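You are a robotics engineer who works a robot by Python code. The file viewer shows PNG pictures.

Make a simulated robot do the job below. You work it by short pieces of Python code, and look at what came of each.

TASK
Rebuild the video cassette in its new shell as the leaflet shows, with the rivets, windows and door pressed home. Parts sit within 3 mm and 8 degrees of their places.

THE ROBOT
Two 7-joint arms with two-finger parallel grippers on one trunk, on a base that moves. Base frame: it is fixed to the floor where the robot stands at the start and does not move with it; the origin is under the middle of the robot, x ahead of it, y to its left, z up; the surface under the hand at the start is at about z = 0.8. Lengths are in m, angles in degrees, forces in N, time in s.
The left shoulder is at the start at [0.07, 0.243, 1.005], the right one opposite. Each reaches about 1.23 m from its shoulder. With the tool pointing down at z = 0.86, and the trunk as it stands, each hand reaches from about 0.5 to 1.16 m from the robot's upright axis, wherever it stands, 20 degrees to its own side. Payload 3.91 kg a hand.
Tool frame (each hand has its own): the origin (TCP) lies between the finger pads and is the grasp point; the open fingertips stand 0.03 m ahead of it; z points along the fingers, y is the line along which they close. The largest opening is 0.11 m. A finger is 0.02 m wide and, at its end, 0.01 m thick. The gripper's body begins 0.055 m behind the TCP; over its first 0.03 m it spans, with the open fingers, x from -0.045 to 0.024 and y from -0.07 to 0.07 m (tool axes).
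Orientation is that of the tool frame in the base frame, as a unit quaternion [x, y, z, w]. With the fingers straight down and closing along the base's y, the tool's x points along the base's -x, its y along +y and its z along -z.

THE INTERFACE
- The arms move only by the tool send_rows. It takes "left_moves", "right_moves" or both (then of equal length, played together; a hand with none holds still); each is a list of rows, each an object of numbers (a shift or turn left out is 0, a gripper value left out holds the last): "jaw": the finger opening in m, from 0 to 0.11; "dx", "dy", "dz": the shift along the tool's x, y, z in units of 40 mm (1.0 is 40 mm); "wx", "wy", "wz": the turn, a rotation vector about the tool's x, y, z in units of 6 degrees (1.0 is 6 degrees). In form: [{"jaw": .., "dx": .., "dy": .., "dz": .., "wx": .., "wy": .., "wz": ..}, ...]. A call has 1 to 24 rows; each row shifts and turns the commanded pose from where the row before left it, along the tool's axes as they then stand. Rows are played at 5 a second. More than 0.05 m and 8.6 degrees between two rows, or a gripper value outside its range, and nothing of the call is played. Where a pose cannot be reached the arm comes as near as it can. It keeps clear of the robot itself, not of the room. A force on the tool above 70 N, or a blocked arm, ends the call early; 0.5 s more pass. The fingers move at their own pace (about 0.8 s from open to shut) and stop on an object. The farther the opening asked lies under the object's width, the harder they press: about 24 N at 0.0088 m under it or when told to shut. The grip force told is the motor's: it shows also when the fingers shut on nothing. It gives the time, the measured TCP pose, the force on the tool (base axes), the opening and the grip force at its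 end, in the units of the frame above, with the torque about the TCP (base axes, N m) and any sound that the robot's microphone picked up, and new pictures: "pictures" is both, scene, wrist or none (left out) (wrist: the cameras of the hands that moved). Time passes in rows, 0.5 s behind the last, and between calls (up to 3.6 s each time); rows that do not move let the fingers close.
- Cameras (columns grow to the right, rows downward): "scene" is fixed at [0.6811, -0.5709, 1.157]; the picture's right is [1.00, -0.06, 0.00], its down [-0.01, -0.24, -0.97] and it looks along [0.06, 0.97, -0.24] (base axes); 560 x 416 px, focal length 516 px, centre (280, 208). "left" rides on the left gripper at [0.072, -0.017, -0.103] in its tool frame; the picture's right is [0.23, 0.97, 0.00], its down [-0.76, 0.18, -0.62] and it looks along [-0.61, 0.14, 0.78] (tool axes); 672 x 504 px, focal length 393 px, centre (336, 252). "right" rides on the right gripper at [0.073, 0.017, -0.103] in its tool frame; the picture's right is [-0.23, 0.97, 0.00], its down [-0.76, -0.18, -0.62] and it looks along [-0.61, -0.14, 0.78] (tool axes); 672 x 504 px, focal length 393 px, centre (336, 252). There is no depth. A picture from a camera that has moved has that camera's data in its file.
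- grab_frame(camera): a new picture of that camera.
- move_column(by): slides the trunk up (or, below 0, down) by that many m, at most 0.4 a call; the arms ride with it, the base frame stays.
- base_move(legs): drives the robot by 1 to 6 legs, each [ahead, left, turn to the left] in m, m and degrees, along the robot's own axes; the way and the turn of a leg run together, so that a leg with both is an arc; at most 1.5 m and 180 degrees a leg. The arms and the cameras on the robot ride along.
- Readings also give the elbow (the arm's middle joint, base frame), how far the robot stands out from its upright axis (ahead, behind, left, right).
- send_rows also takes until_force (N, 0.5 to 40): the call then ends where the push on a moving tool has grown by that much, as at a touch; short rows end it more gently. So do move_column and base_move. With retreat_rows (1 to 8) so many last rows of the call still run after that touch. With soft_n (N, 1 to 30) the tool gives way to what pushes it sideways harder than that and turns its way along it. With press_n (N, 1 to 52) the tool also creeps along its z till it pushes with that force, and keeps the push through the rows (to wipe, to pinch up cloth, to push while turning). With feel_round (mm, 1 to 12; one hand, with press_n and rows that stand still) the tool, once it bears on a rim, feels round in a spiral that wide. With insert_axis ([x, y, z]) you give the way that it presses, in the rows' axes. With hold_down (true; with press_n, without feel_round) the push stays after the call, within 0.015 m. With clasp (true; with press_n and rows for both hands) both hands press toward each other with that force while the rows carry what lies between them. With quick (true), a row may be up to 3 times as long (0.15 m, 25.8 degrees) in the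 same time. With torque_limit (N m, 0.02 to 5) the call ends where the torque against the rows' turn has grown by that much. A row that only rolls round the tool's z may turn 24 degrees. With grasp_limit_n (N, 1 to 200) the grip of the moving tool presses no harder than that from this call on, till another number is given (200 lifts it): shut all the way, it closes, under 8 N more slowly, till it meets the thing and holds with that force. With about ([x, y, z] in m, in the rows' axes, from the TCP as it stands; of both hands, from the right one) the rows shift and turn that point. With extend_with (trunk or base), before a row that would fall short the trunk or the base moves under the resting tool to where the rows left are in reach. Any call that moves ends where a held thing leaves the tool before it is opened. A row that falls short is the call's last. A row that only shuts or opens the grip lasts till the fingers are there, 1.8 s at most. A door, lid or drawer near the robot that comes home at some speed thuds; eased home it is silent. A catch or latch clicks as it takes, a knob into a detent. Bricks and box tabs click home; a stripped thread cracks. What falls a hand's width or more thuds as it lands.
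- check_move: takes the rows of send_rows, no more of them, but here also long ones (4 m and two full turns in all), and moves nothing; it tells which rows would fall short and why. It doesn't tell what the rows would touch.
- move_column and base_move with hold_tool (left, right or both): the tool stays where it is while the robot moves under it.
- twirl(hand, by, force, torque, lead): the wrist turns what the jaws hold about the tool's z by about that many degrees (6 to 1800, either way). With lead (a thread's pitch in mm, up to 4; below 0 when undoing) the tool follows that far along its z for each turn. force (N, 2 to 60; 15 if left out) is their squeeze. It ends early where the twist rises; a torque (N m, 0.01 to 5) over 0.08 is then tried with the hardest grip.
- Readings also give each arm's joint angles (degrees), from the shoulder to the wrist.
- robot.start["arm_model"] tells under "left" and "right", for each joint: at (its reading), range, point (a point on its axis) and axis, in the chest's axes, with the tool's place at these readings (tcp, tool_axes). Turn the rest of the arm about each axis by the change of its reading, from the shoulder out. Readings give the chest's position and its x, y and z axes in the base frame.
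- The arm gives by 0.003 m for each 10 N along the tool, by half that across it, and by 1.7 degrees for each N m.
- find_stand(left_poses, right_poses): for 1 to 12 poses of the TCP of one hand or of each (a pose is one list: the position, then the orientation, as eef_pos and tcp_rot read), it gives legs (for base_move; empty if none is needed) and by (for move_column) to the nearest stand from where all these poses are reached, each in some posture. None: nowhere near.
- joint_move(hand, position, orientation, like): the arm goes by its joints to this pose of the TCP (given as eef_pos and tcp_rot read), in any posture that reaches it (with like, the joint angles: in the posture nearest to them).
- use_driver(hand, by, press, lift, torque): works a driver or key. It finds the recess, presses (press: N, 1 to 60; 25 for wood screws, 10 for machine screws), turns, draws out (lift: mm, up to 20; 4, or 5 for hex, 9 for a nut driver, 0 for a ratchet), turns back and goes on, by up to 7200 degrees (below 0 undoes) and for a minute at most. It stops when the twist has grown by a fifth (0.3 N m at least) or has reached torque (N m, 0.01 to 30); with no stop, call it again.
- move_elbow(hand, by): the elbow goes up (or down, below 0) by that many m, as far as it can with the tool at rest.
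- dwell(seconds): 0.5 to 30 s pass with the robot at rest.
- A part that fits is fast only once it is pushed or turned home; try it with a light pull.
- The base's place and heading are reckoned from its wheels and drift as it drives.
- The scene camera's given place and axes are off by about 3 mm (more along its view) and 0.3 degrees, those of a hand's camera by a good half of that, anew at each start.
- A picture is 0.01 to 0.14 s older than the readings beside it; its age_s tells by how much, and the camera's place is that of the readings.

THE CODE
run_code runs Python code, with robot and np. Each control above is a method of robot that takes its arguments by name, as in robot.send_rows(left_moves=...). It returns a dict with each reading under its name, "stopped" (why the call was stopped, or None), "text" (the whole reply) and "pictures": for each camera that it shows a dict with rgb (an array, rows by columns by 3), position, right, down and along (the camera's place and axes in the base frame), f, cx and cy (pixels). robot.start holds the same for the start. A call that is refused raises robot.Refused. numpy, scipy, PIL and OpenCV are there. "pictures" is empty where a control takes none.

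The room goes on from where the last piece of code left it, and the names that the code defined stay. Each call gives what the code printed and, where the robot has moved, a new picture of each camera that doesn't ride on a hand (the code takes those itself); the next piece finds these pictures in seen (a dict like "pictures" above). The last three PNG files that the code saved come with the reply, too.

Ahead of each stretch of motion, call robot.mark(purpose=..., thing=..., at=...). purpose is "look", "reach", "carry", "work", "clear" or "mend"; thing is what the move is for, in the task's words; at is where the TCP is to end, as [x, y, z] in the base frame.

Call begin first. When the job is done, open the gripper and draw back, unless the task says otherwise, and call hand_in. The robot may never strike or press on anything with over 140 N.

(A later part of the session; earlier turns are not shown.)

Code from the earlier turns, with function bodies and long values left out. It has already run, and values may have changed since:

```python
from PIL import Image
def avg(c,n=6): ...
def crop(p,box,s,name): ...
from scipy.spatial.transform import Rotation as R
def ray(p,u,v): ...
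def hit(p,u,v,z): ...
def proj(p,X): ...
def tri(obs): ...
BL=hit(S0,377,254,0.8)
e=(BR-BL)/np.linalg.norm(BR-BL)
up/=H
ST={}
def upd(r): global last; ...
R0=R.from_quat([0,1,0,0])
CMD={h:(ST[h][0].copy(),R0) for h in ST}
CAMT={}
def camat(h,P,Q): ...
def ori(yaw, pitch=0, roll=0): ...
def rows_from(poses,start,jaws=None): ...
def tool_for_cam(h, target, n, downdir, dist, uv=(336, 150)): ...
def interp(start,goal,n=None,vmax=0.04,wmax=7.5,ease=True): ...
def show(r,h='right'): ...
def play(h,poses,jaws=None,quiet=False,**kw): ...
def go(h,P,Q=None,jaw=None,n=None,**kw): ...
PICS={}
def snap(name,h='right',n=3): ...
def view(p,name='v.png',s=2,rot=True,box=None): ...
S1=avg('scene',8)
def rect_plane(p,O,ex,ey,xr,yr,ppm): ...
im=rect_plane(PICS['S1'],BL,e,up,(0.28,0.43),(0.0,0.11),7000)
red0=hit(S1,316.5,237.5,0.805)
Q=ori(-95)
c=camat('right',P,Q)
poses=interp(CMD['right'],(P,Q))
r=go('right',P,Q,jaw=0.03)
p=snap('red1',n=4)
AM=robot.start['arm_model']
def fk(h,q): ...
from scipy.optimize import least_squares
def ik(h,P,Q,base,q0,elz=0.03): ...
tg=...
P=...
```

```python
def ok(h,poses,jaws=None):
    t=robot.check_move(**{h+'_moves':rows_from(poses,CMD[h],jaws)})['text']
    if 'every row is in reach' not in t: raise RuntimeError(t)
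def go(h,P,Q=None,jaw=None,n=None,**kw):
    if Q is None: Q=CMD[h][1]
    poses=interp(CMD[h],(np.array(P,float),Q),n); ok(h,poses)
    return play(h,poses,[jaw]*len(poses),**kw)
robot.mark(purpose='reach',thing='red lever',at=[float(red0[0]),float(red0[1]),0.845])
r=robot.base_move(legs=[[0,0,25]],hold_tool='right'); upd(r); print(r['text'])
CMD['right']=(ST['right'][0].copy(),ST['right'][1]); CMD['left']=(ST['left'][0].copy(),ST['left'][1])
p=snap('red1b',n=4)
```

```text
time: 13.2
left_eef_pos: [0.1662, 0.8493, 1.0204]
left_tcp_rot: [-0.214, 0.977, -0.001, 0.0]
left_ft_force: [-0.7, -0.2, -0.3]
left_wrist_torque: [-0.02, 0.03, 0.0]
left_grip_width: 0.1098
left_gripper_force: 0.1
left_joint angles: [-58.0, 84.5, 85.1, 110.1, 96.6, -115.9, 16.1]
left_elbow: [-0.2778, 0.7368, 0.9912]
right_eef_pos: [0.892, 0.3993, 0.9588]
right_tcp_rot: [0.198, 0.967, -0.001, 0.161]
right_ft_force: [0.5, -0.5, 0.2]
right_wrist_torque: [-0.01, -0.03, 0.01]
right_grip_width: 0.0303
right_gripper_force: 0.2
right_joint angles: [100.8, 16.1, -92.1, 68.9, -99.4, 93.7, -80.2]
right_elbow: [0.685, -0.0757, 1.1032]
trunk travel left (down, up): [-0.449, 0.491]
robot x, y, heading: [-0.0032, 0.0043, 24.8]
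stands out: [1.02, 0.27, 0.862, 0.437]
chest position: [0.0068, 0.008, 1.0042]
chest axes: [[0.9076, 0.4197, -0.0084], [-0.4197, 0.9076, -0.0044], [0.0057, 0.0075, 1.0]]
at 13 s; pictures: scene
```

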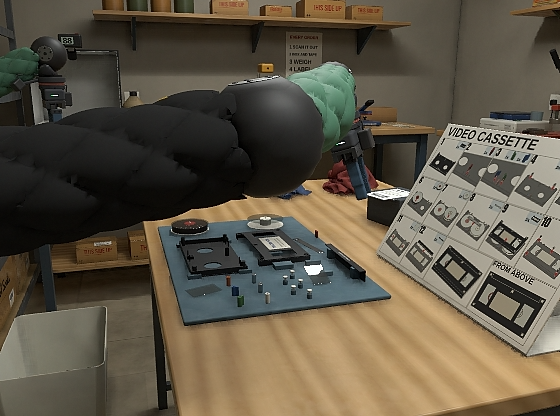

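```python
Q=ori(-95); P=np.array([red0[0]-0.005,red0[1]-0.005,0.935])
r=go('right',P,Q)
print(r['right_joint angles'])
p=snap('red2',n=4); view(p,'a.png',2.4,box=(0,0,672,340))
print(p['position'],camat('right',*ST['right'])['position'])
```

```text
t 16.1 stopped None pos [0.8269, 0.5461, 0.9358] rot [0.738, 0.675, -0.001, -0.003] F [-0.2, 0.8, 0.9] T [0.01, -0.01, 0.0] w 0.0303 gf 0.0
    ["right joints allow a turn about the tool's z of: [180.0, -150.0]"]
[96.2, -1.2, -84.6, 45.3, -89.0, 97.4, -13.2]
[0.852  0.6169 1.0378] [0.8497 0.6158 1.0375]
at 16 s; pictures: scene, a.png
```

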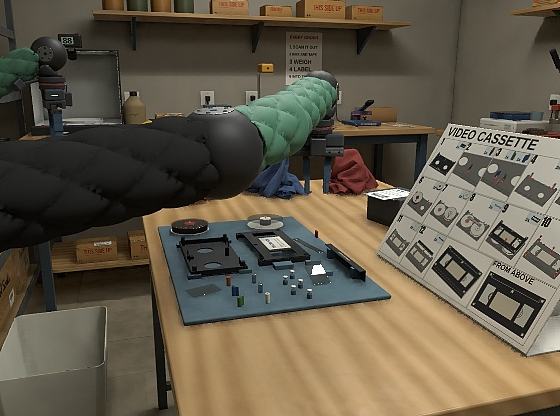

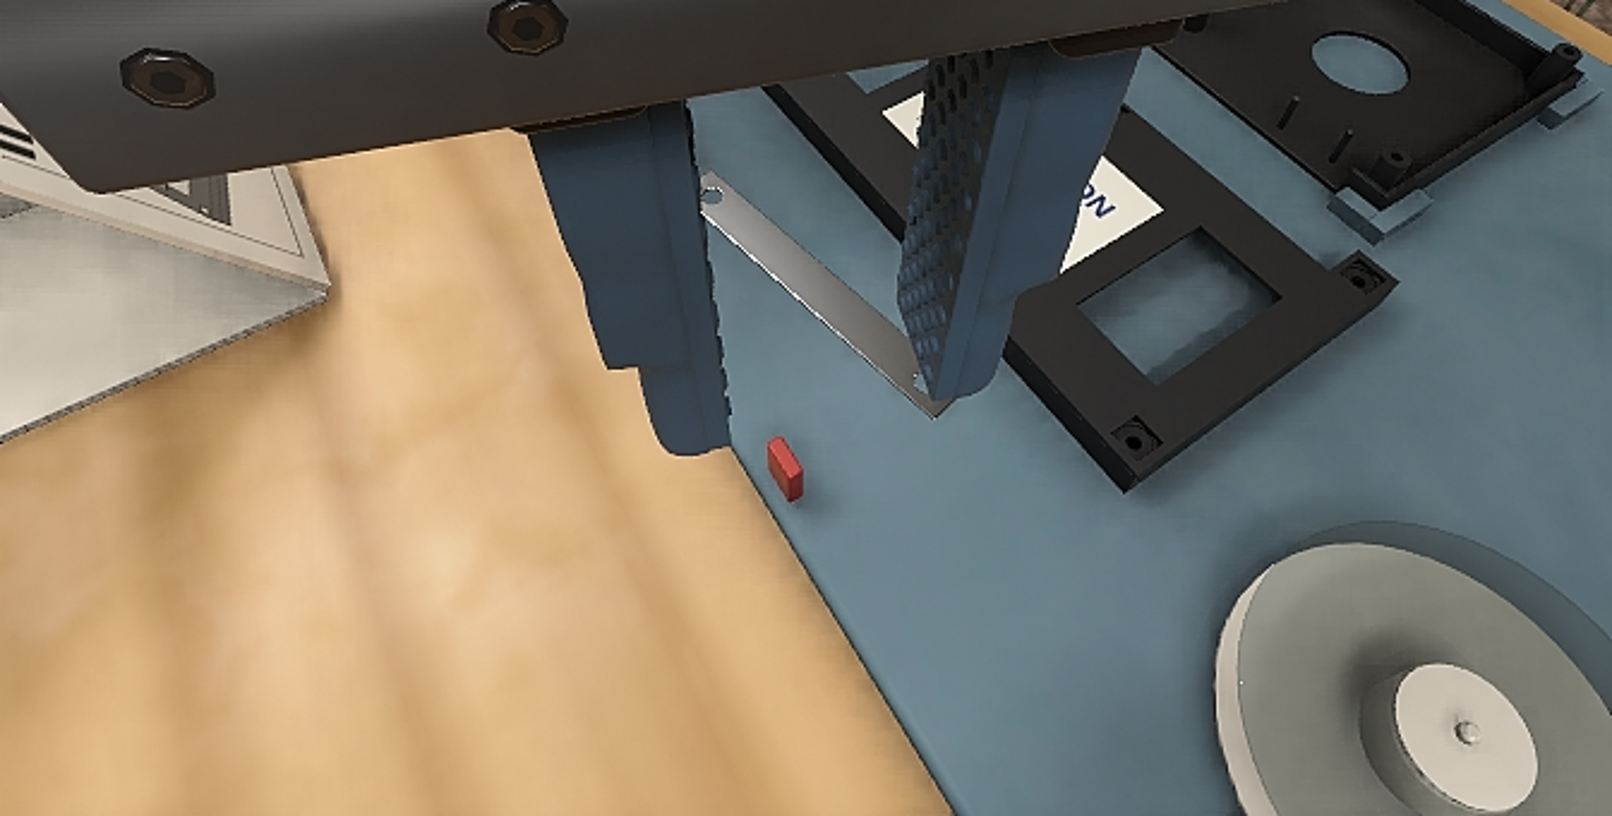

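```python
def Rc(p): return np.array([p['right'],p['down'],p['along']]).T
for k,p in PICS.items():
    if p.get('hand')!='right': continue
    for nm in ['tcp','cmd']:
        P,Q=p[nm]
        t=Q.inv().apply(np.array(p['position'])-P); M=Q.inv()*R.from_matrix(Rc(p))
        print(k,nm,(t*1000).round(2),np.degrees((M*R.from_matrix(CAMT['right'][1]).inv()).as_rotvec()).round(2))
for i in range(3):
    r=robot.grab_frame(camera='right'); print(r.keys(), r['pictures']['right']['position'],r['pictures']['right']['along'])
```

```text
leafA tcp [  72.74   16.76 -101.1 ] [ 0.09  0.02 -0.06]
leafA cmd [  72.66   15.4  -102.69] [ 0.27  0.3  -0.02]
leafB tcp [  72.84   17.11 -102.32] [ 0.17 -0.03 -0.1 ]
leafB cmd [  71.87   16.7  -102.61] [ 0.37  0.48 -0.24]
leafC tcp [  72.62   16.78 -102.95] [ 0.19 -0.02  0.08]
leafC cmd [  73.1    18.02 -104.06] [ 0.43 -0.01  0.02]
red1 tcp [  74.42   17.09 -102.  ] [0.27 0.04 0.  ]
red1 cmd [-96.44 -15.05 -89.3 ] [-14.08 -13.27 -71.29]
red1b tcp [  72.75   15.86 -102.93] [0.2  0.16 0.13]
red1b cmd [  72.75   15.86 -102.93] [0.2  0.16 0.13]
red2 tcp [  73.02   18.11 -101.92] [ 0.22 -0.1  -0.07]
red2 cmd [  72.2    19.38 -102.8 ] [0.55 0.05 0.04]
dict_keys(['stopped', 'text', 'taken', 'pictures']) [0.852  0.6169 1.0378] [-0.1986 -0.5914 -0.7815]
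dict_keys(['stopped', 'text', 'taken', 'pictures']) [0.852  0.6169 1.0378] [-0.1986 -0.5914 -0.7815]
dict_keys(['stopped', 'text', 'taken', 'pictures']) [0.852  0.6169 1.0378] [-0.1986 -0.5914 -0.7815]
at 16 s; pictures: none, as the robot has not moved
```

```python
from PIL import ImageDraw
def zoom(p,c,half,s,name='z.png',gamma=1.0,marks=None,step=10,save=True):
    # raw-pixel zoom with ticks in raw pixel coords (pixel centre = i+0.5), not rotated
    hw,hh=(half,half) if np.isscalar(half) else half
    x0,y0=int(round(c[0]-hw)),int(round(c[1]-hh))
    a=p['rgb'].astype(np.float32)/255
    if gamma!=1: a=a**gamma
    im=Image.fromarray((a*255).astype(np.uint8)).crop((x0,y0,x0+2*hw,y0+2*hh)).resize((2*hw*s,2*hh*s),Image.BICUBIC)
    d=ImageDraw.Draw(im)
    for x in range((x0//step+1)*step,x0+2*hw,step):
        d.line([((x-x0)*s,0),((x-x0)*s,8)],fill=(255,255,0)); d.text(((x-x0)*s+2,8),str(x),fill=(255,255,0))
    for y in range((y0//step+1)*step,y0+2*hh,step):
        d.line([(0,(y-y0)*s),(8,(y-y0)*s)],fill=(255,255,0)); d.text((10,(y-y0)*s-5),str(y),fill=(255,255,0))
    for m in (marks or []):
        pts,col=m[0],m[1]; pts=(np.atleast_2d(pts)-[x0,y0])*s
        if len(m)>2 and m[2]=='line': d.line([tuple(q) for q in pts],fill=col,width=1)
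        else:
            for q in pts: d.ellipse([q[0]-1.5,q[1]-1.5,q[0]+1.5,q[1]+1.5],fill=col)
    if save: im.save(name); print(name,'origin',x0,y0,'scale',s)
    return im
zoom(PICS['red2'],(345,145),25,20,'a.png',step=5)
```

```text
a.png origin 320 120 scale 20
at 16 s; pictures: a.png
```

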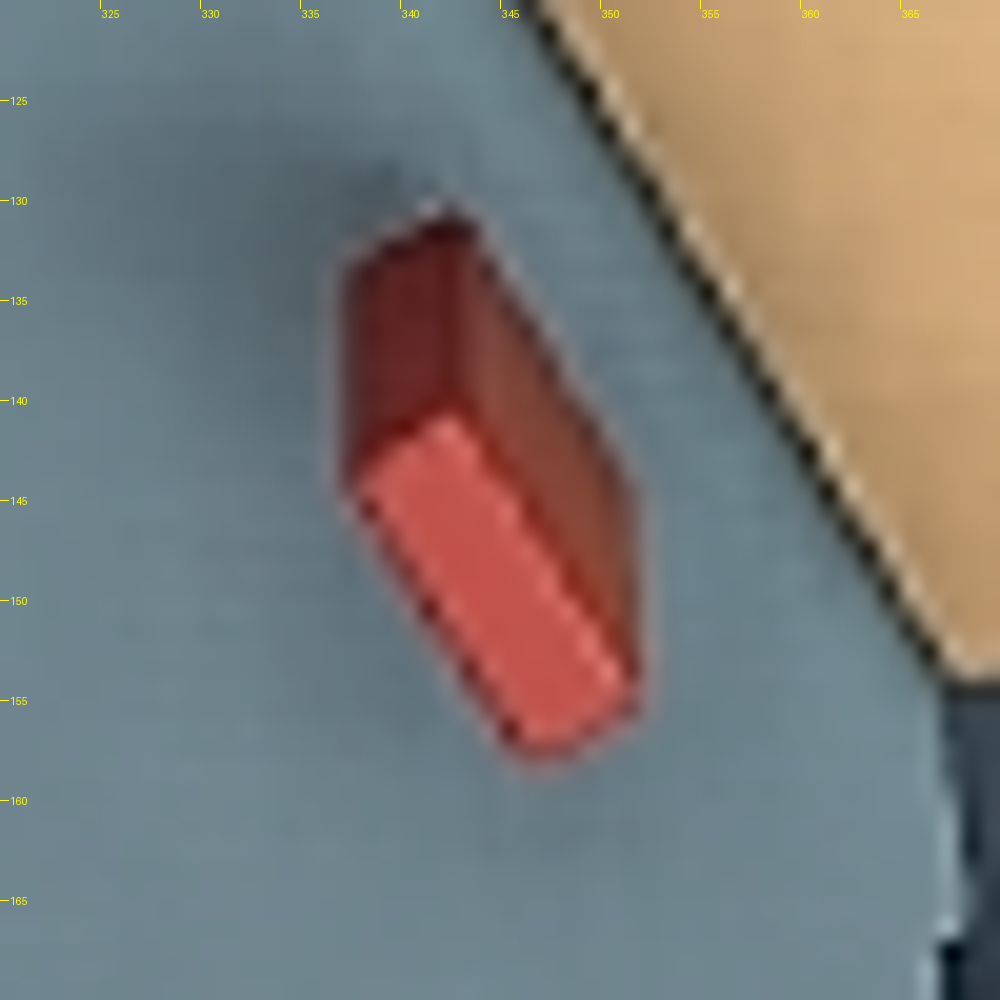

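```python
def Z(pts,o,s): return np.array(pts,float)/s+np.array(o)
obs=Z([(447,402),(345,478),(530,775),(640,702),(452,208),(342,272),(638,490)],(320,120),20)
p=PICS['red2']
for z0 in [0.803,0.805]:
    def f(x):
        c=np.array([x[0],x[1],z0]); a=np.array([np.cos(x[2]),np.sin(x[2]),0]); b=np.array([a[1],-a[0],0]); L,T,Hh=x[3:]/1000
        k=np.array([0,0,Hh])
        pts=[c+a*L/2+b*T/2+k,c+a*L/2-b*T/2+k,c-a*L/2-b*T/2+k,c-a*L/2+b*T/2+k,c+a*L/2+b*T/2,c+a*L/2-b*T/2,c-a*L/2+b*T/2]
        return (proj(p,pts)-obs).ravel()
    s=least_squares(f,[0.83,0.55,1.8,11,4,16]); print(s.x,np.degrees(s.x[2]),np.abs(s.fun).max())
# leaflet corner & others for height
print(tri([(PICS['red1b'],672-704/2.4,340-731/2.4),(PICS['red2'],672-330/2.4,340-295/2.4)]))
```

```text
[ 0.8253  0.523   1.8176 10.9036  3.9424 15.4029] 104.13949215033868 0.3284959363152211
[ 0.8255  0.5238  1.8176 10.8107  3.9088 15.2717] 104.13949213563956 0.32849583446545694
(array([0.9355, 0.4253, 0.8005]), [array([1.1, 3.8]), array([-3.2, -0.7])])
at 16 s; pictures: none, as the robot has not moved
```

```python
red=np.array([0.8254,0.5235])
robot.mark(purpose='reach',thing='red lever',at=[0.8254,0.5235,0.844])
r=go('right',[red[0],red[1],0.862],ori(-75.9),jaw=0.02)
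p=snap('red3',n=4); view(p,'a.png',2.4,box=(0,0,672,340))
zoom(p,(340,165),(80,55),9,'b.png',gamma=0.7)
```

```text
t 17.3 stopped None pos [0.8268, 0.5241, 0.8628] rot [0.617, 0.787, 0.001, -0.001] F [0.3, 0.7, -0.3] T [-0.01, 0.01, 0.02] w 0.02 gf 0.2
    ["right joints allow a turn about the tool's z of: [200.0, -140.0]"]
b.png origin 260 110 scale 9
at 17 s; pictures: scene, a.png, b.png
```

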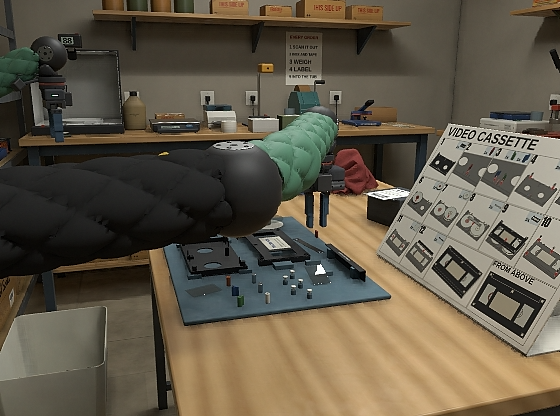

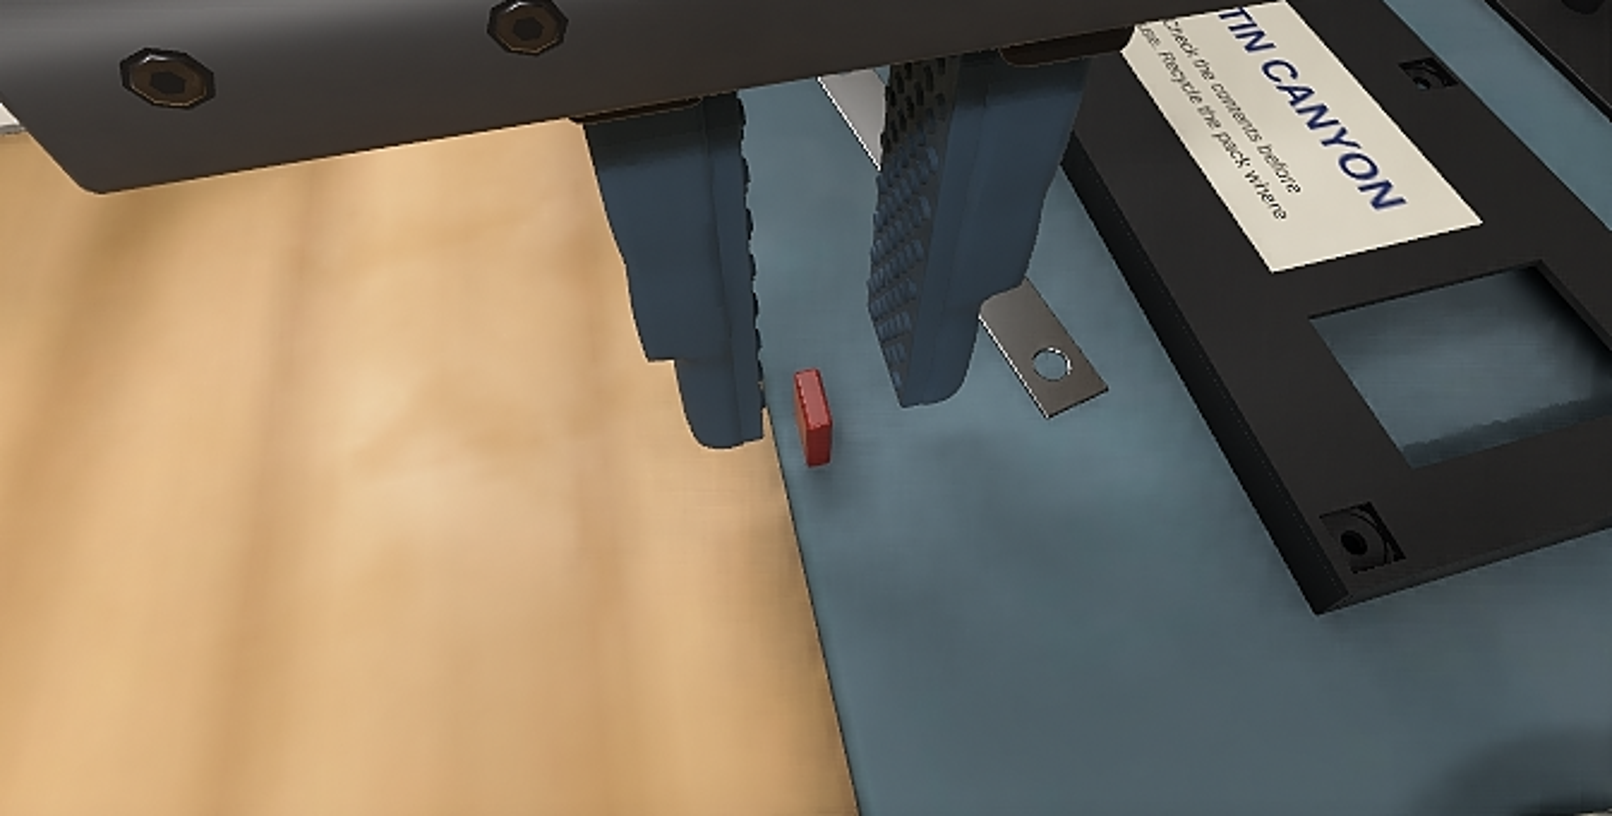

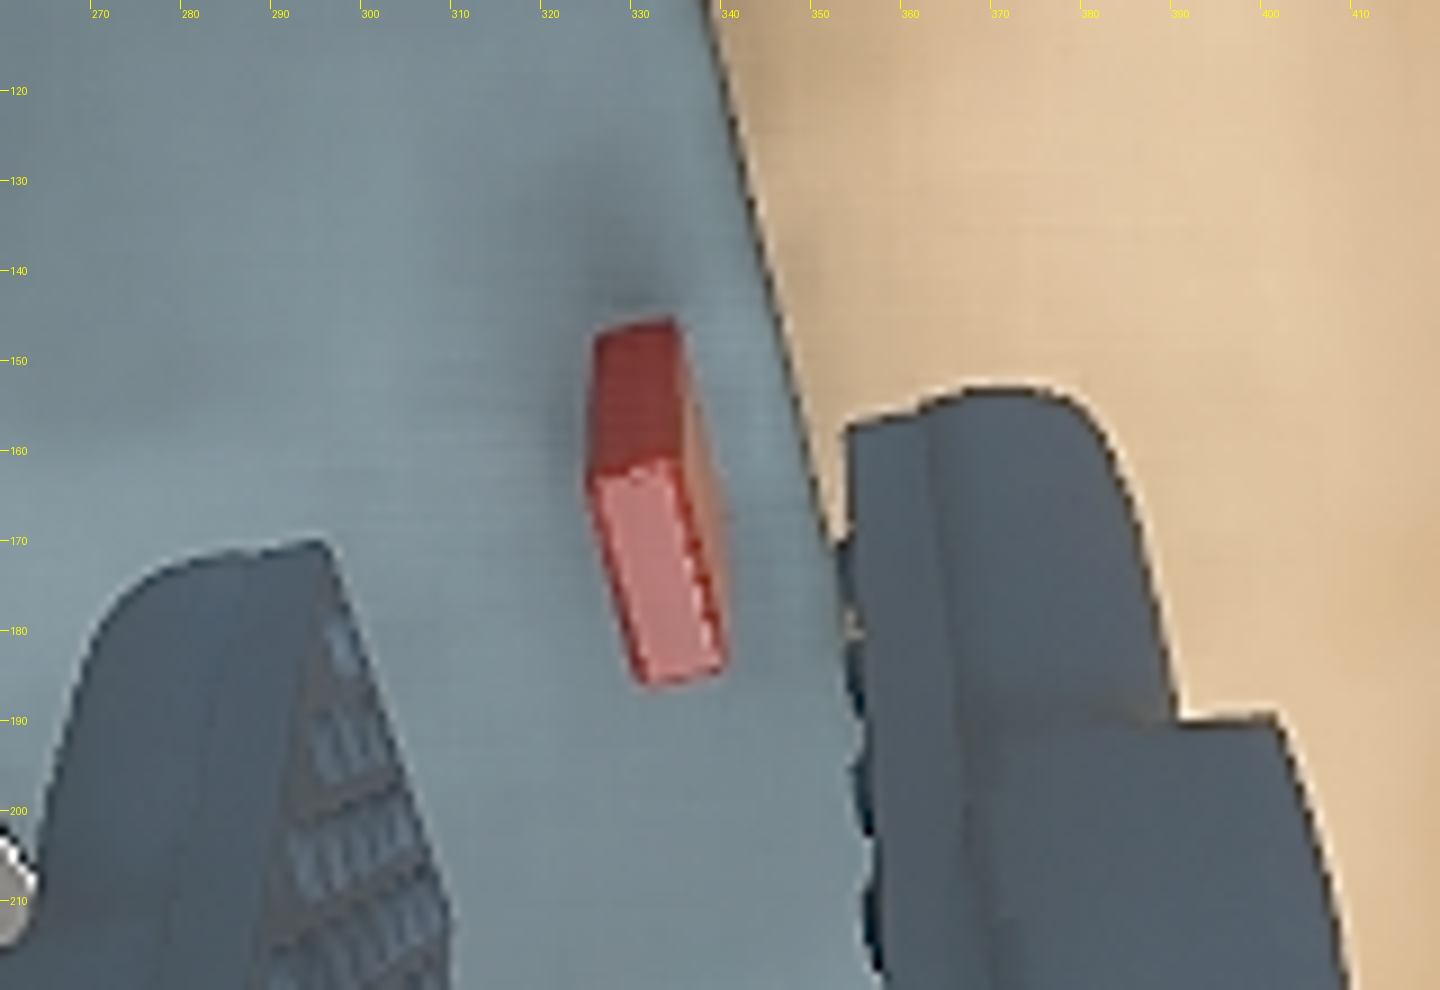

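```python
zoom(PICS['leafB'],(190,215),(35,35),14,'a.png',gamma=0.7)
zoom(PICS['leafB'],(490,155),(35,40),13,'b.png',gamma=0.7)
zoom(PICS['red1b'],(330,180),(70,50),10,'c.png',gamma=0.7)
```

```text
a.png origin 155 180 scale 14
b.png origin 455 115 scale 13
c.png origin 260 130 scale 10
at 17 s; pictures: a.png, b.png, c.png
```

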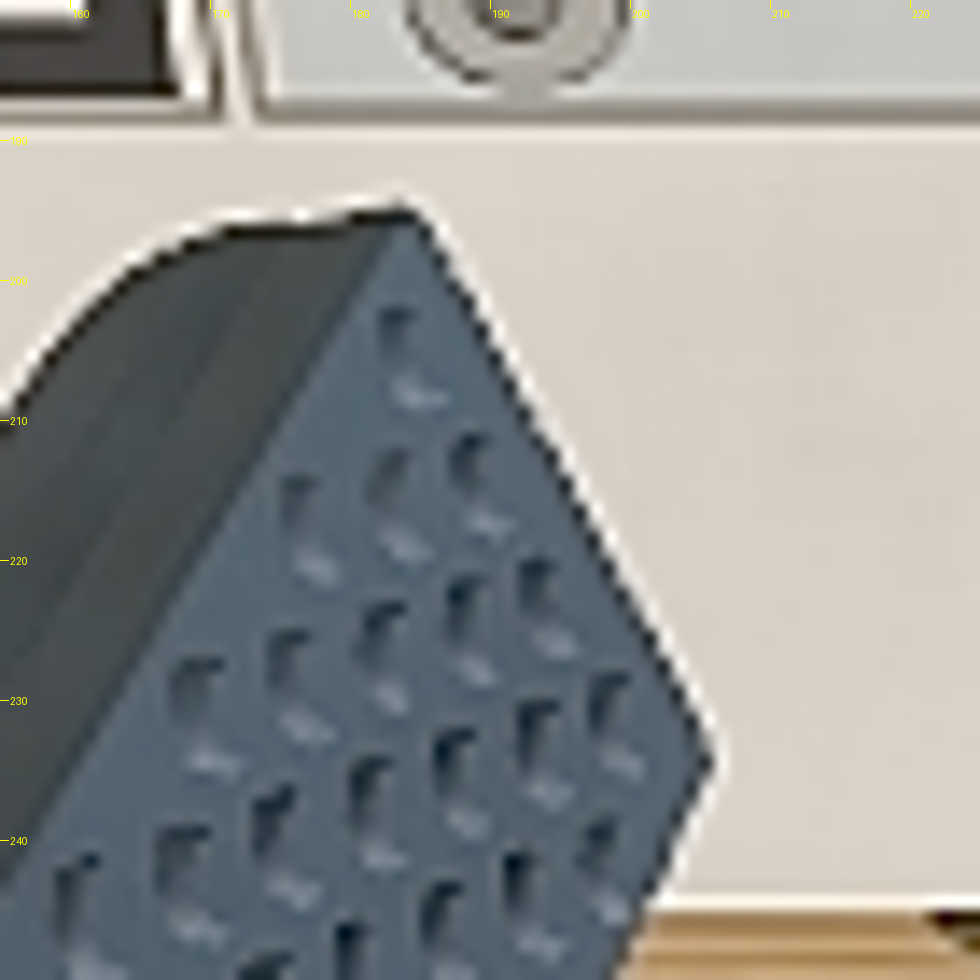

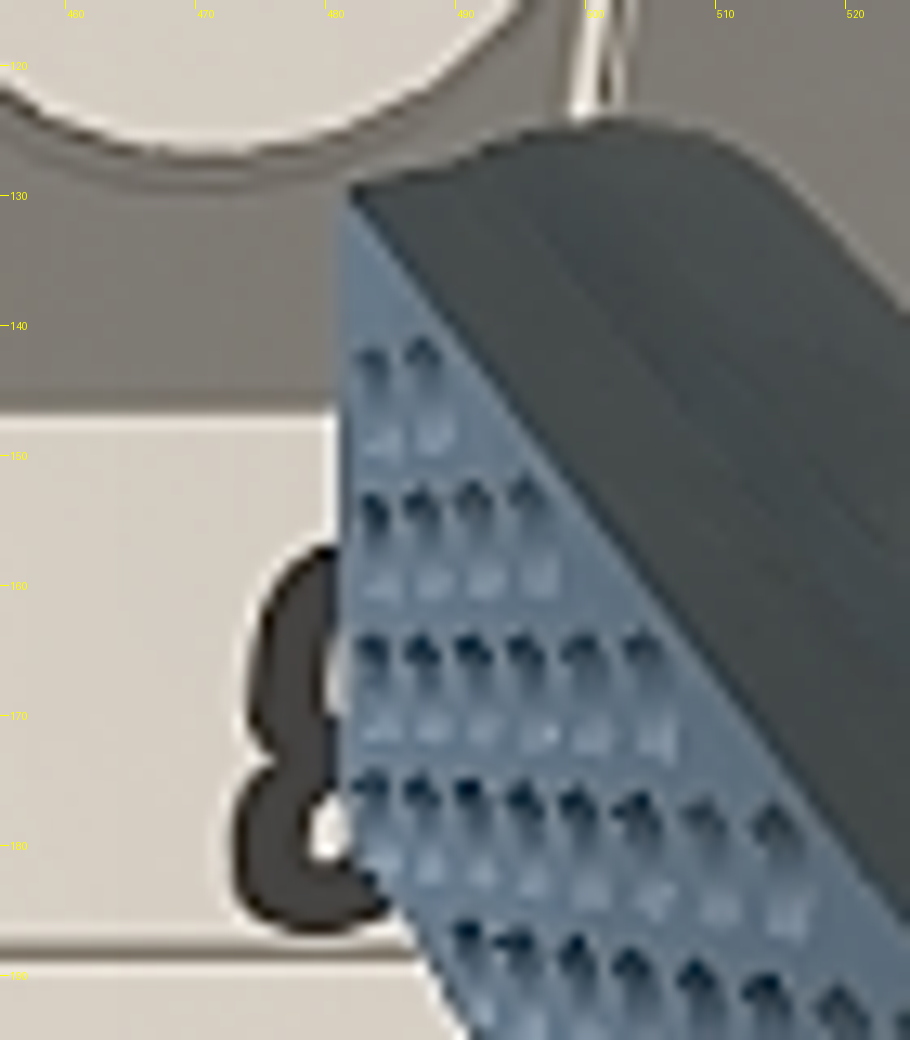

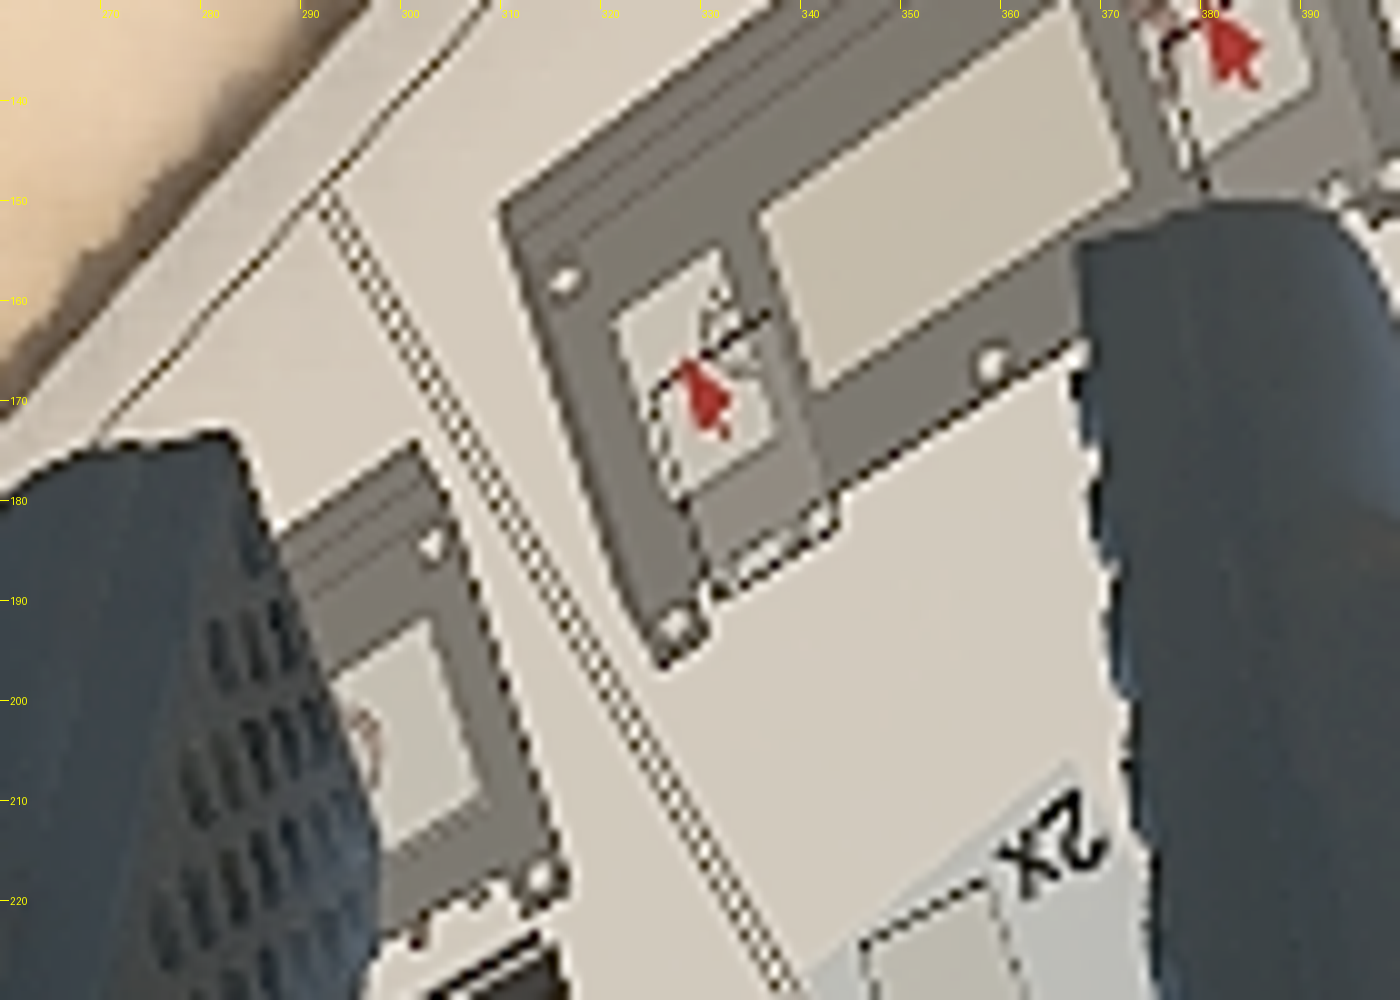

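```python
# nominal camera-in-tool from averaged readings
ts=[];Ms=[]
for k,p in PICS.items():
    if p.get('hand')!='right': continue
    P,Q=p['tcp']; ts.append(Q.inv().apply(np.array(p['position'])-P)); Ms.append((Q.inv()*R.from_matrix(Rc(p))).as_quat())
CAMT['right']=(np.mean(ts,0),R.from_quat(Ms).mean().as_matrix()); print(CAMT['right'])
CT=camat('right',np.zeros(3),R.identity())
FO=[(0.1094,-1,1,Z([415,205],(155,180),14)),(0.1094,-1,-1,Z([716,758],(155,180),14)),(0.1094,1,1,Z([342,186],(455,115),13)),(0.1094,1,-1,Z([342,850],(455,115),13)),
    (0.0303,-1,1,Z([236,430],(260,130),10)),(0.0303,1,1,Z([1078,243],(260,130),10)),(0.0303,-1,-1,Z([378,830],(260,130),10)),
    (0.02,-1,1,Z([328,540],(260,110),9)),(0.02,1,1,Z([847,427],(260,110),9)),(0.02,-1,-1,Z([450,905],(260,110),9))]
def f(x):
    out=[]
    for w,sy,sx,uv in FO:
        X=np.array([sx*x[3],sy*(w*500+x[4]),0])/1000
        X=R.from_rotvec(np.radians([x[5],0,x[6]])).apply(X)+x[:3]/1000
        out.append(proj(CT,X)[0]-uv)
    return np.ravel(out)
s=least_squares(f,[0,0,30,10,0,0,0]); print(s.x,s.fun.round(2))
obs3=Z([(678,457),(587,475),(638,692),(730,672),(678,318),(595,337)],(260,110),9)
def boxpts(x,z0):
    c=np.array([x[0],x[1],z0]); a=np.array([np.cos(x[2]),np.sin(x[2]),0]); b=np.array([a[1],-a[0],0]); L,T,Hh=x[3:6]/1000; k=np.array([0,0,Hh])
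    return [c+a*L/2+b*T/2+k,c+a*L/2-b*T/2+k,c-a*L/2-b*T/2+k,c-a*L/2+b*T/2+k,c+a*L/2+b*T/2,c+a*L/2-b*T/2,c-a*L/2+b*T/2]
def f(x): 
    pts=boxpts(x,x[6]); return np.r_[(proj(PICS['red2'],pts)-obs).ravel(),(proj(PICS['red3'],pts[:6])-obs3).ravel()]
s=least_squares(f,[0.83,0.52,1.8,11,4,16,0.805]); print(s.x,np.degrees(s.x[2]),s.fun.round(1))
for z0 in [0.802,0.804,0.806]:
    s=least_squares(lambda x:(proj(PICS['red3'],boxpts(x,z0)[:6])-obs3).ravel(),[0.83,0.52,1.8,11,4,16]); print(z0,s.x,np.degrees(s.x[2]),np.abs(s.fun).max())
```

```text
(array([ 0.0729,  0.0169, -0.1022]), array([[-0.2271, -0.7616, -0.607 ],
       [ 0.9739, -0.1783, -0.1407],
       [-0.0011, -0.6231,  0.7822]]))
[ 2.1169 -1.4232 29.496   9.4733  0.7228 -0.0426  0.0585] [ 0.15 -0.76 -0.25 -1.19 -0.05  0.8   0.03 -2.04 -0.34 -0.3   0.13  0.19  0.08  1.72  0.2  -0.18 -0.28  0.07  0.34  1.69]
[ 0.8258  0.525   1.8004 10.7094  4.0354 14.9297  0.8081] 103.15712524946892 [ 0.6  0.2 -0.4 -0.1 -0.2 -0.1  0.3  0.2  0.1 -0.1 -0.1  0.1 -0.3  0.3 -0.   0.1  0.   0.1  0.5 -0.3 -0.1  0.  -0.1 -0.  -0.2 -0.2]
0.802 [ 0.8258  0.522   1.7902 11.2102  4.2726 15.3378] 102.56911020227992 0.2701682424143428
0.804 [ 0.8258  0.523   1.7902 11.073   4.2203 15.1501] 102.56911018047695 0.2701681448800173
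0.806 [ 0.8258  0.5239  1.7902 10.9358  4.168  14.9623] 102.5691102003228 0.2701683830820798
at 17 s; pictures: none, as the robot has not moved
```

```python
CAMN=(CAMT['right'][0].copy(),CAMT['right'][1].copy())
CAMT['right']=(CAMN[0]-np.array([2.1,-1.4,-0.5])/1000,CAMN[1].copy())
def tcp_est(p):
    Qc=R.from_matrix(Rc(p)@CAMN[1].T); Pc=np.array(p['position'])-Qc.apply(CAMN[0])
    P,Q=p['tcp']; return (P+Pc)/2, R.from_quat([Q.as_quat(),Qc.as_quat()]).mean()
def cam(p):
    P,Q=p.get('pose') or tcp_est(p); c=camat('right',P,Q); c['rgb']=p['rgb']; return c
ZM=0.805
c=cam(PICS['red3']); Pe,Qe=tcp_est(PICS['red3'])
s=least_squares(lambda x:(proj(c,boxpts(x,ZM)[:6])-obs3).ravel(),[0.83,0.52,1.8,11,4,16]); print(s.x,np.degrees(s.x[2]))
print(Pe,CMD['right'][0],Qe.as_euler('zyx',degrees=True),(Qe*R0.inv()).as_rotvec(degrees=True))
yaw=-76.8
tgt=np.array([s.x[0],s.x[1],ZM+0.0075+0.030])-ori(yaw).apply([0.007,0,0])
Pn=CMD['right'][0]+(tgt-Pe); print(tgt,Pn)
r=go('right',Pn,ori(yaw),jaw=0.014,n=4)
p=snap('red4',n=3)
zoom(p,(340,165),(80,55),9,'b.png',gamma=0.7,marks=[(proj(CT,np.array([[2.1,-1.4,29.5],[9.1,-1.4,37],[14.6,-1.4,37],[14.6,-1.4,22]])/1000),(0,255,0))])
```

```text
[ 0.8276  0.5223  1.7914 10.974   4.1812 14.9841] 102.64121994750559
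[0.8268 0.5237 0.8628] [0.8254 0.5235 0.862 ] [-103.7801    0.0601 -179.7974] [  0.2118   0.0838 -76.2199]
[0.8292 0.5155 0.8425] [0.8278 0.5153 0.8417]
t 18.6 stopped None pos [0.8288, 0.5152, 0.8427] rot [0.62, 0.785, 0.0, -0.001] F [-0.8, -0.3, 0.5] T [-0.02, -0.02, 0.02] w 0.014 gf 0.1
    ["right joints allow a turn about the tool's z of: [200.0, -140.0]"]
b.png origin 260 110 scale 9
at 19 s; pictures: scene, b.png
```

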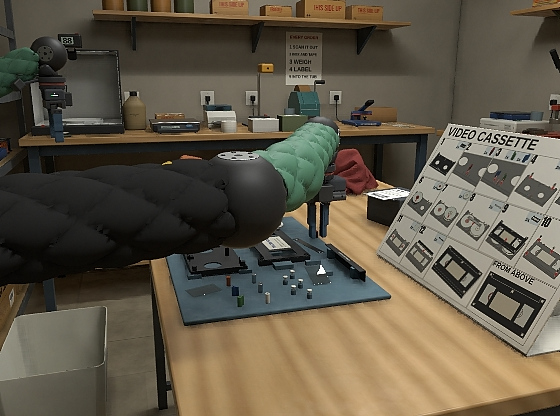

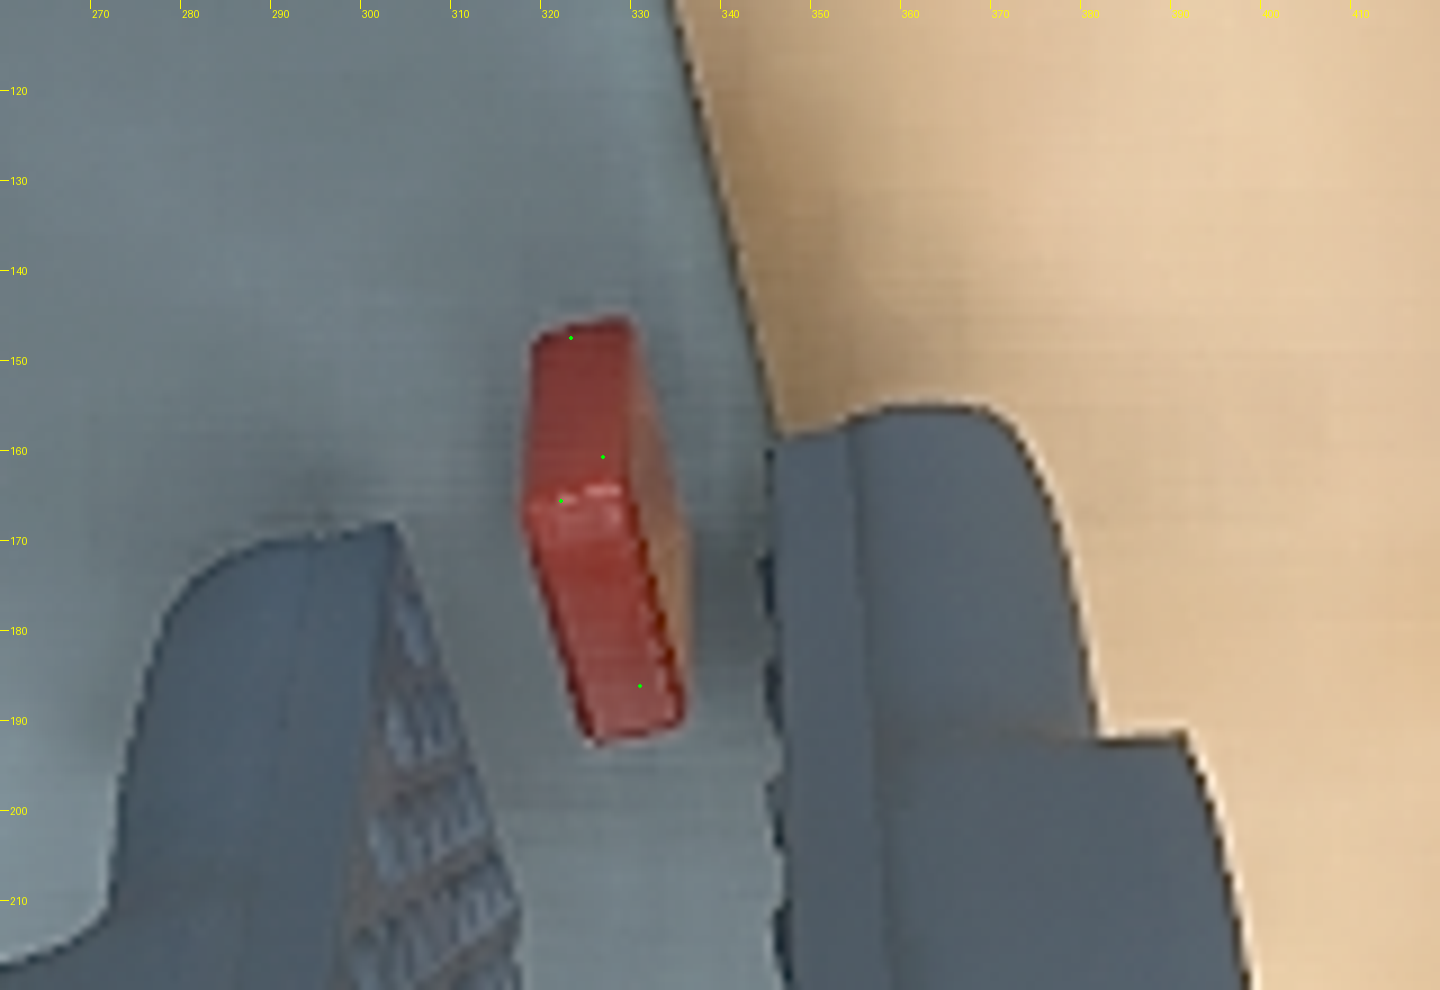

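```python
def grip(h,jaw,limit=None,n=1,**kw):
    if limit is not None: kw['grasp_limit_n']=limit
    return play(h,[CMD[h]]*n,[jaw]*n,**kw)
r=grip('right',0.0,limit=15)
p=snap('red5',n=3)
zoom(p,(340,165),(80,55),9,'b.png',gamma=0.7)
```

```text
t 19.8 stopped None pos [0.828, 0.5148, 0.842] rot [0.62, 0.784, 0.001, -0.002] F [0.1, 0.2, 0.8] T [0.02, 0.0, 0.0] w 0.0036 gf 15.6
    ["right joints allow a turn about the tool's z of: [200.0, -140.0]"]
b.png origin 260 110 scale 9
at 20 s; pictures: scene, b.png
```

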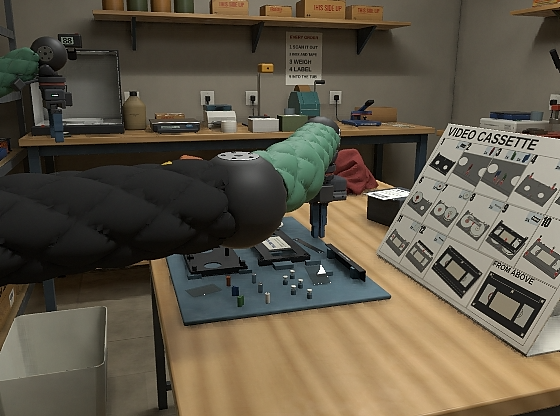

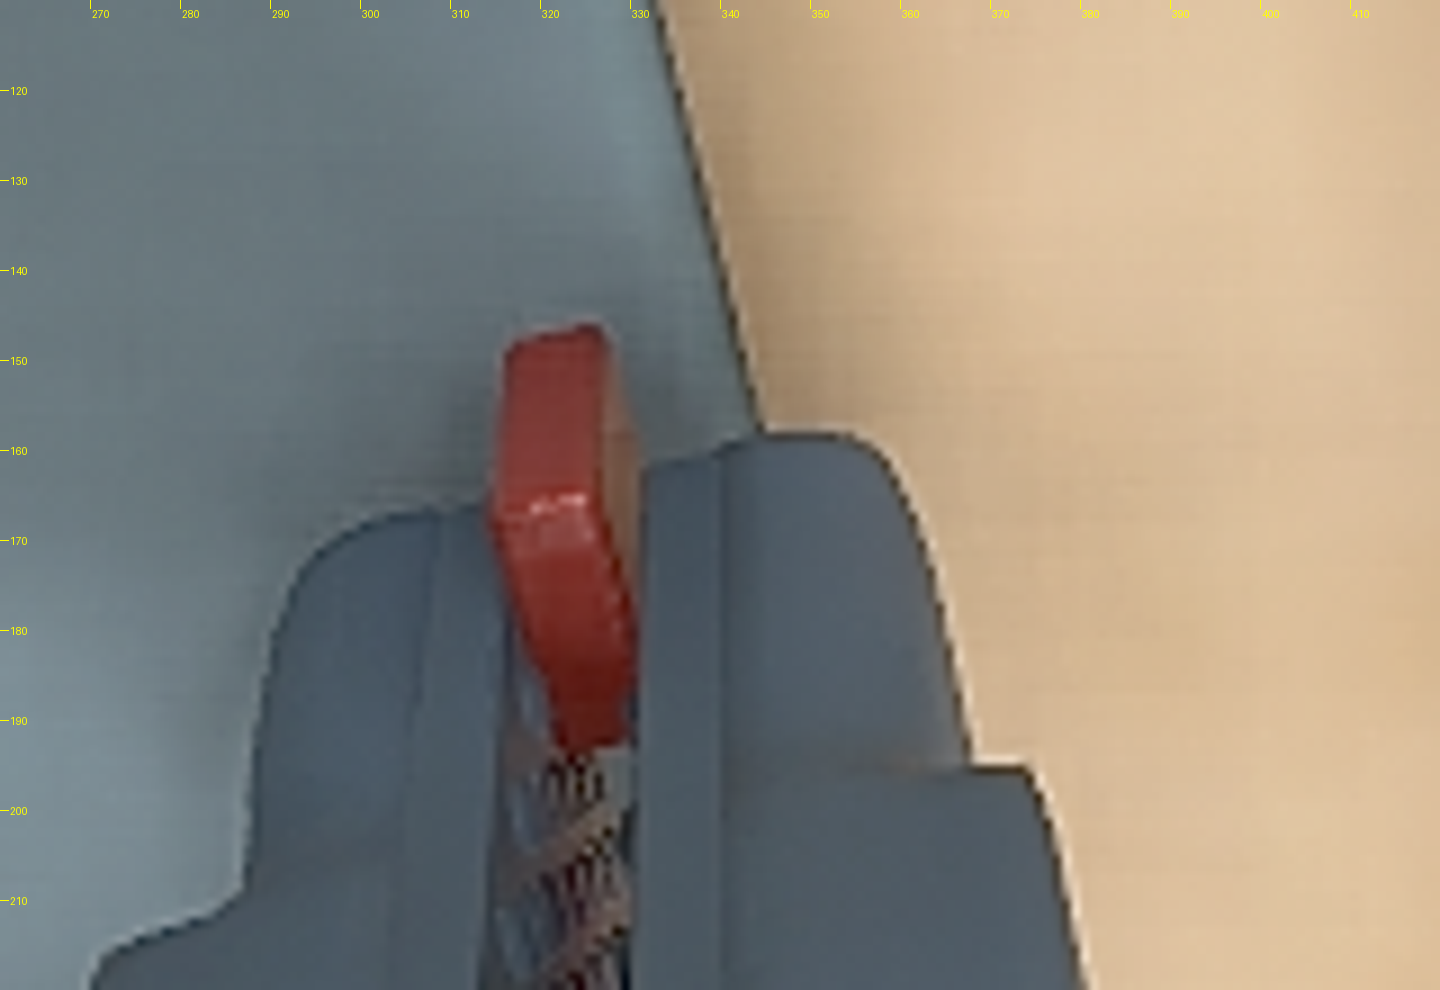

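```python
def arc(start,goal,up0=0.05,up1=0.0,vmax=0.04,wmax=7.5,n=None,hold=0.0):
    P0,Q0=start;P1,Q1=goal; P1=np.array(P1,float)
    ctrl=[P0,P0+[0,0,up0]]+([P0+[0,0,up0]] if up0>0 else [])+([P1+[0,0,up1]] if up1>0 else [])+[P1+[0,0,up1],P1]
    from scipy.special import comb
    t=np.linspace(0,1,400); m=len(ctrl)-1
    B=sum(comb(m,i)*(t**i*(1-t)**(m-i))[:,None]*ctrl[i] for i in range(m+1))
    sl=np.r_[0,np.cumsum(np.linalg.norm(np.diff(B,axis=0),axis=1))]; L=sl[-1]
    rv=(Q0.inv()*Q1).as_rotvec()
    return B,sl,L,rv
def path(h,P,Q=None,up0=0.05,up1=0.0,rv=None,r0=0.0,r1=1.0,start=None):
    st=start or CMD[h]
    if Q is None: Q=st[1]
    B,sl,L,rv_=arc(st,(P,Q),up0,up1)
    if rv is None: rv=rv_
    A=np.degrees(np.linalg.norm(rv))
    for n in range(2,200):
        s=np.arange(0,n+1)/n; s=0.45*s+0.55*(3*s**2-2*s**3)
        a=np.clip((s-r0)/(r1-r0),0,1)
        lim=24 if abs(rv[0])+abs(rv[1])<1e-6 and False else 8.3
        if np.diff(s).max()*L<=0.045 and np.diff(a).max()*A<=lim: break
    return [(np.array([np.interp(x*L,sl,B[:,k]) for k in range(3)]),st[1]*R.from_rotvec(rv*y)) for x,y in zip(s[1:],a[1:])]
def run(h,poses,jaws=None,**kw):
    if jaws is None or np.isscalar(jaws): jaws=[jaws]*len(poses)
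    k=int(np.ceil(len(poses)/24)); sz=int(np.ceil(len(poses)/k))
    for i in range(0,len(poses),sz):
        ok(h,poses[i:i+sz]); r=play(h,poses[i:i+sz],jaws[i:i+sz],**kw)
        if r['stopped'] or 'out of reach' in r['text']: raise RuntimeError('stopped')
    return r
c=cam(PICS['red2']); print(hit(c,672-1362/2.4,340-64/2.4,0.807), hit(c,672-1567/2.4,340-52/2.4,0.825), hit(c,672-1397/2.4,340-157/2.4,0.825))
robot.mark(purpose='carry',thing='red lever',at=[0.565,0.415,0.845])
poses=path('right',[0.565,0.425,0.945],ori(5),up0=0.07,r0=0.05); print(len(poses))
r=run('right',poses)
p=snap('sh1',n=4); view(p,'a.png',2.4,box=(0,0,672,340))
```

```text
[0.5834 0.438  0.807 ] [0.5348 0.4681 0.825 ] [0.6216 0.4896 0.825 ]
14
t 23.1 stopped None pos [0.566, 0.4251, 0.9467] rot [-0.043, 0.999, 0.0, 0.001] F [0.0, 0.2, 0.7] T [0.02, -0.04, 0.01] w 0.0036 gf 14.4
    ["right joints allow a turn about the tool's z of: [250.0, -90.0]"]
at 23 s; pictures: scene, a.png
```

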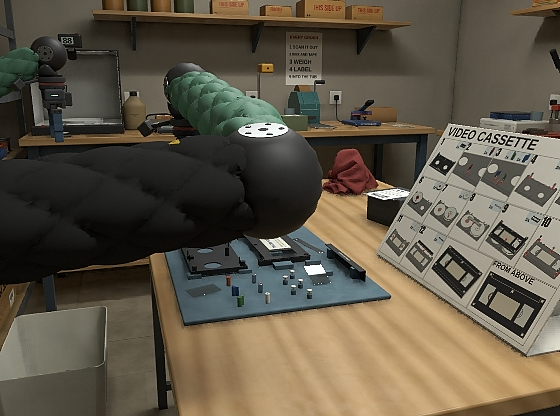

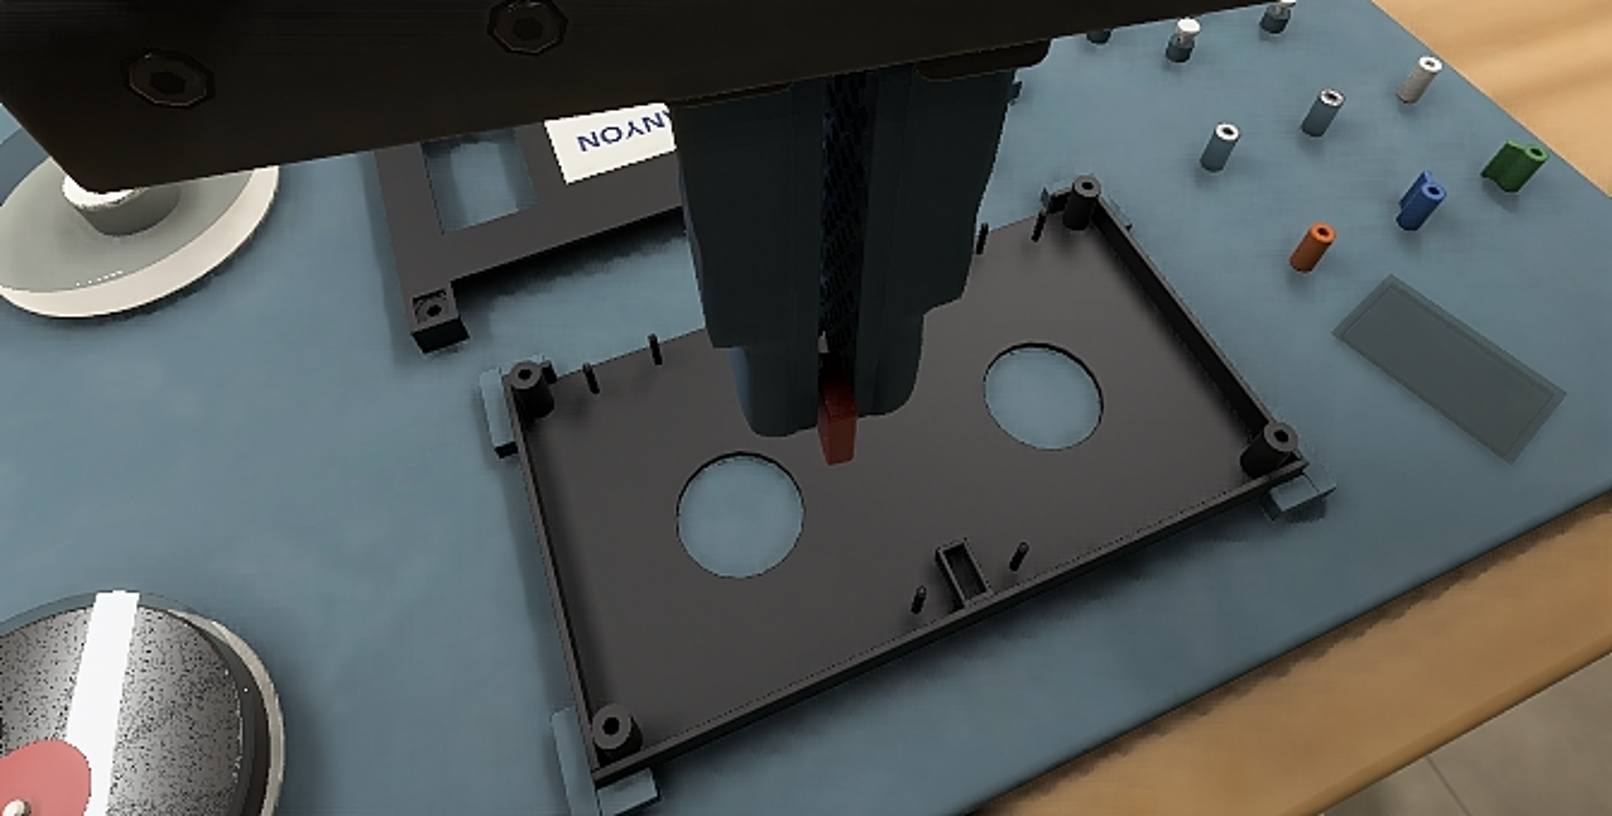

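```python
p=PICS['sh1']
zoom(p,(268,100),(40,30),16,'a.png',gamma=0.55,step=5)
zoom(p,(430,185),(50,30),14,'b.png',gamma=0.55,step=5)
zoom(p,(240,250),(45,30),15,'c.png',gamma=0.55,step=5)
```

```text
a.png origin 228 70 scale 16
b.png origin 380 155 scale 14
c.png origin 195 220 scale 15
at 23 s; pictures: a.png, b.png, c.png
```

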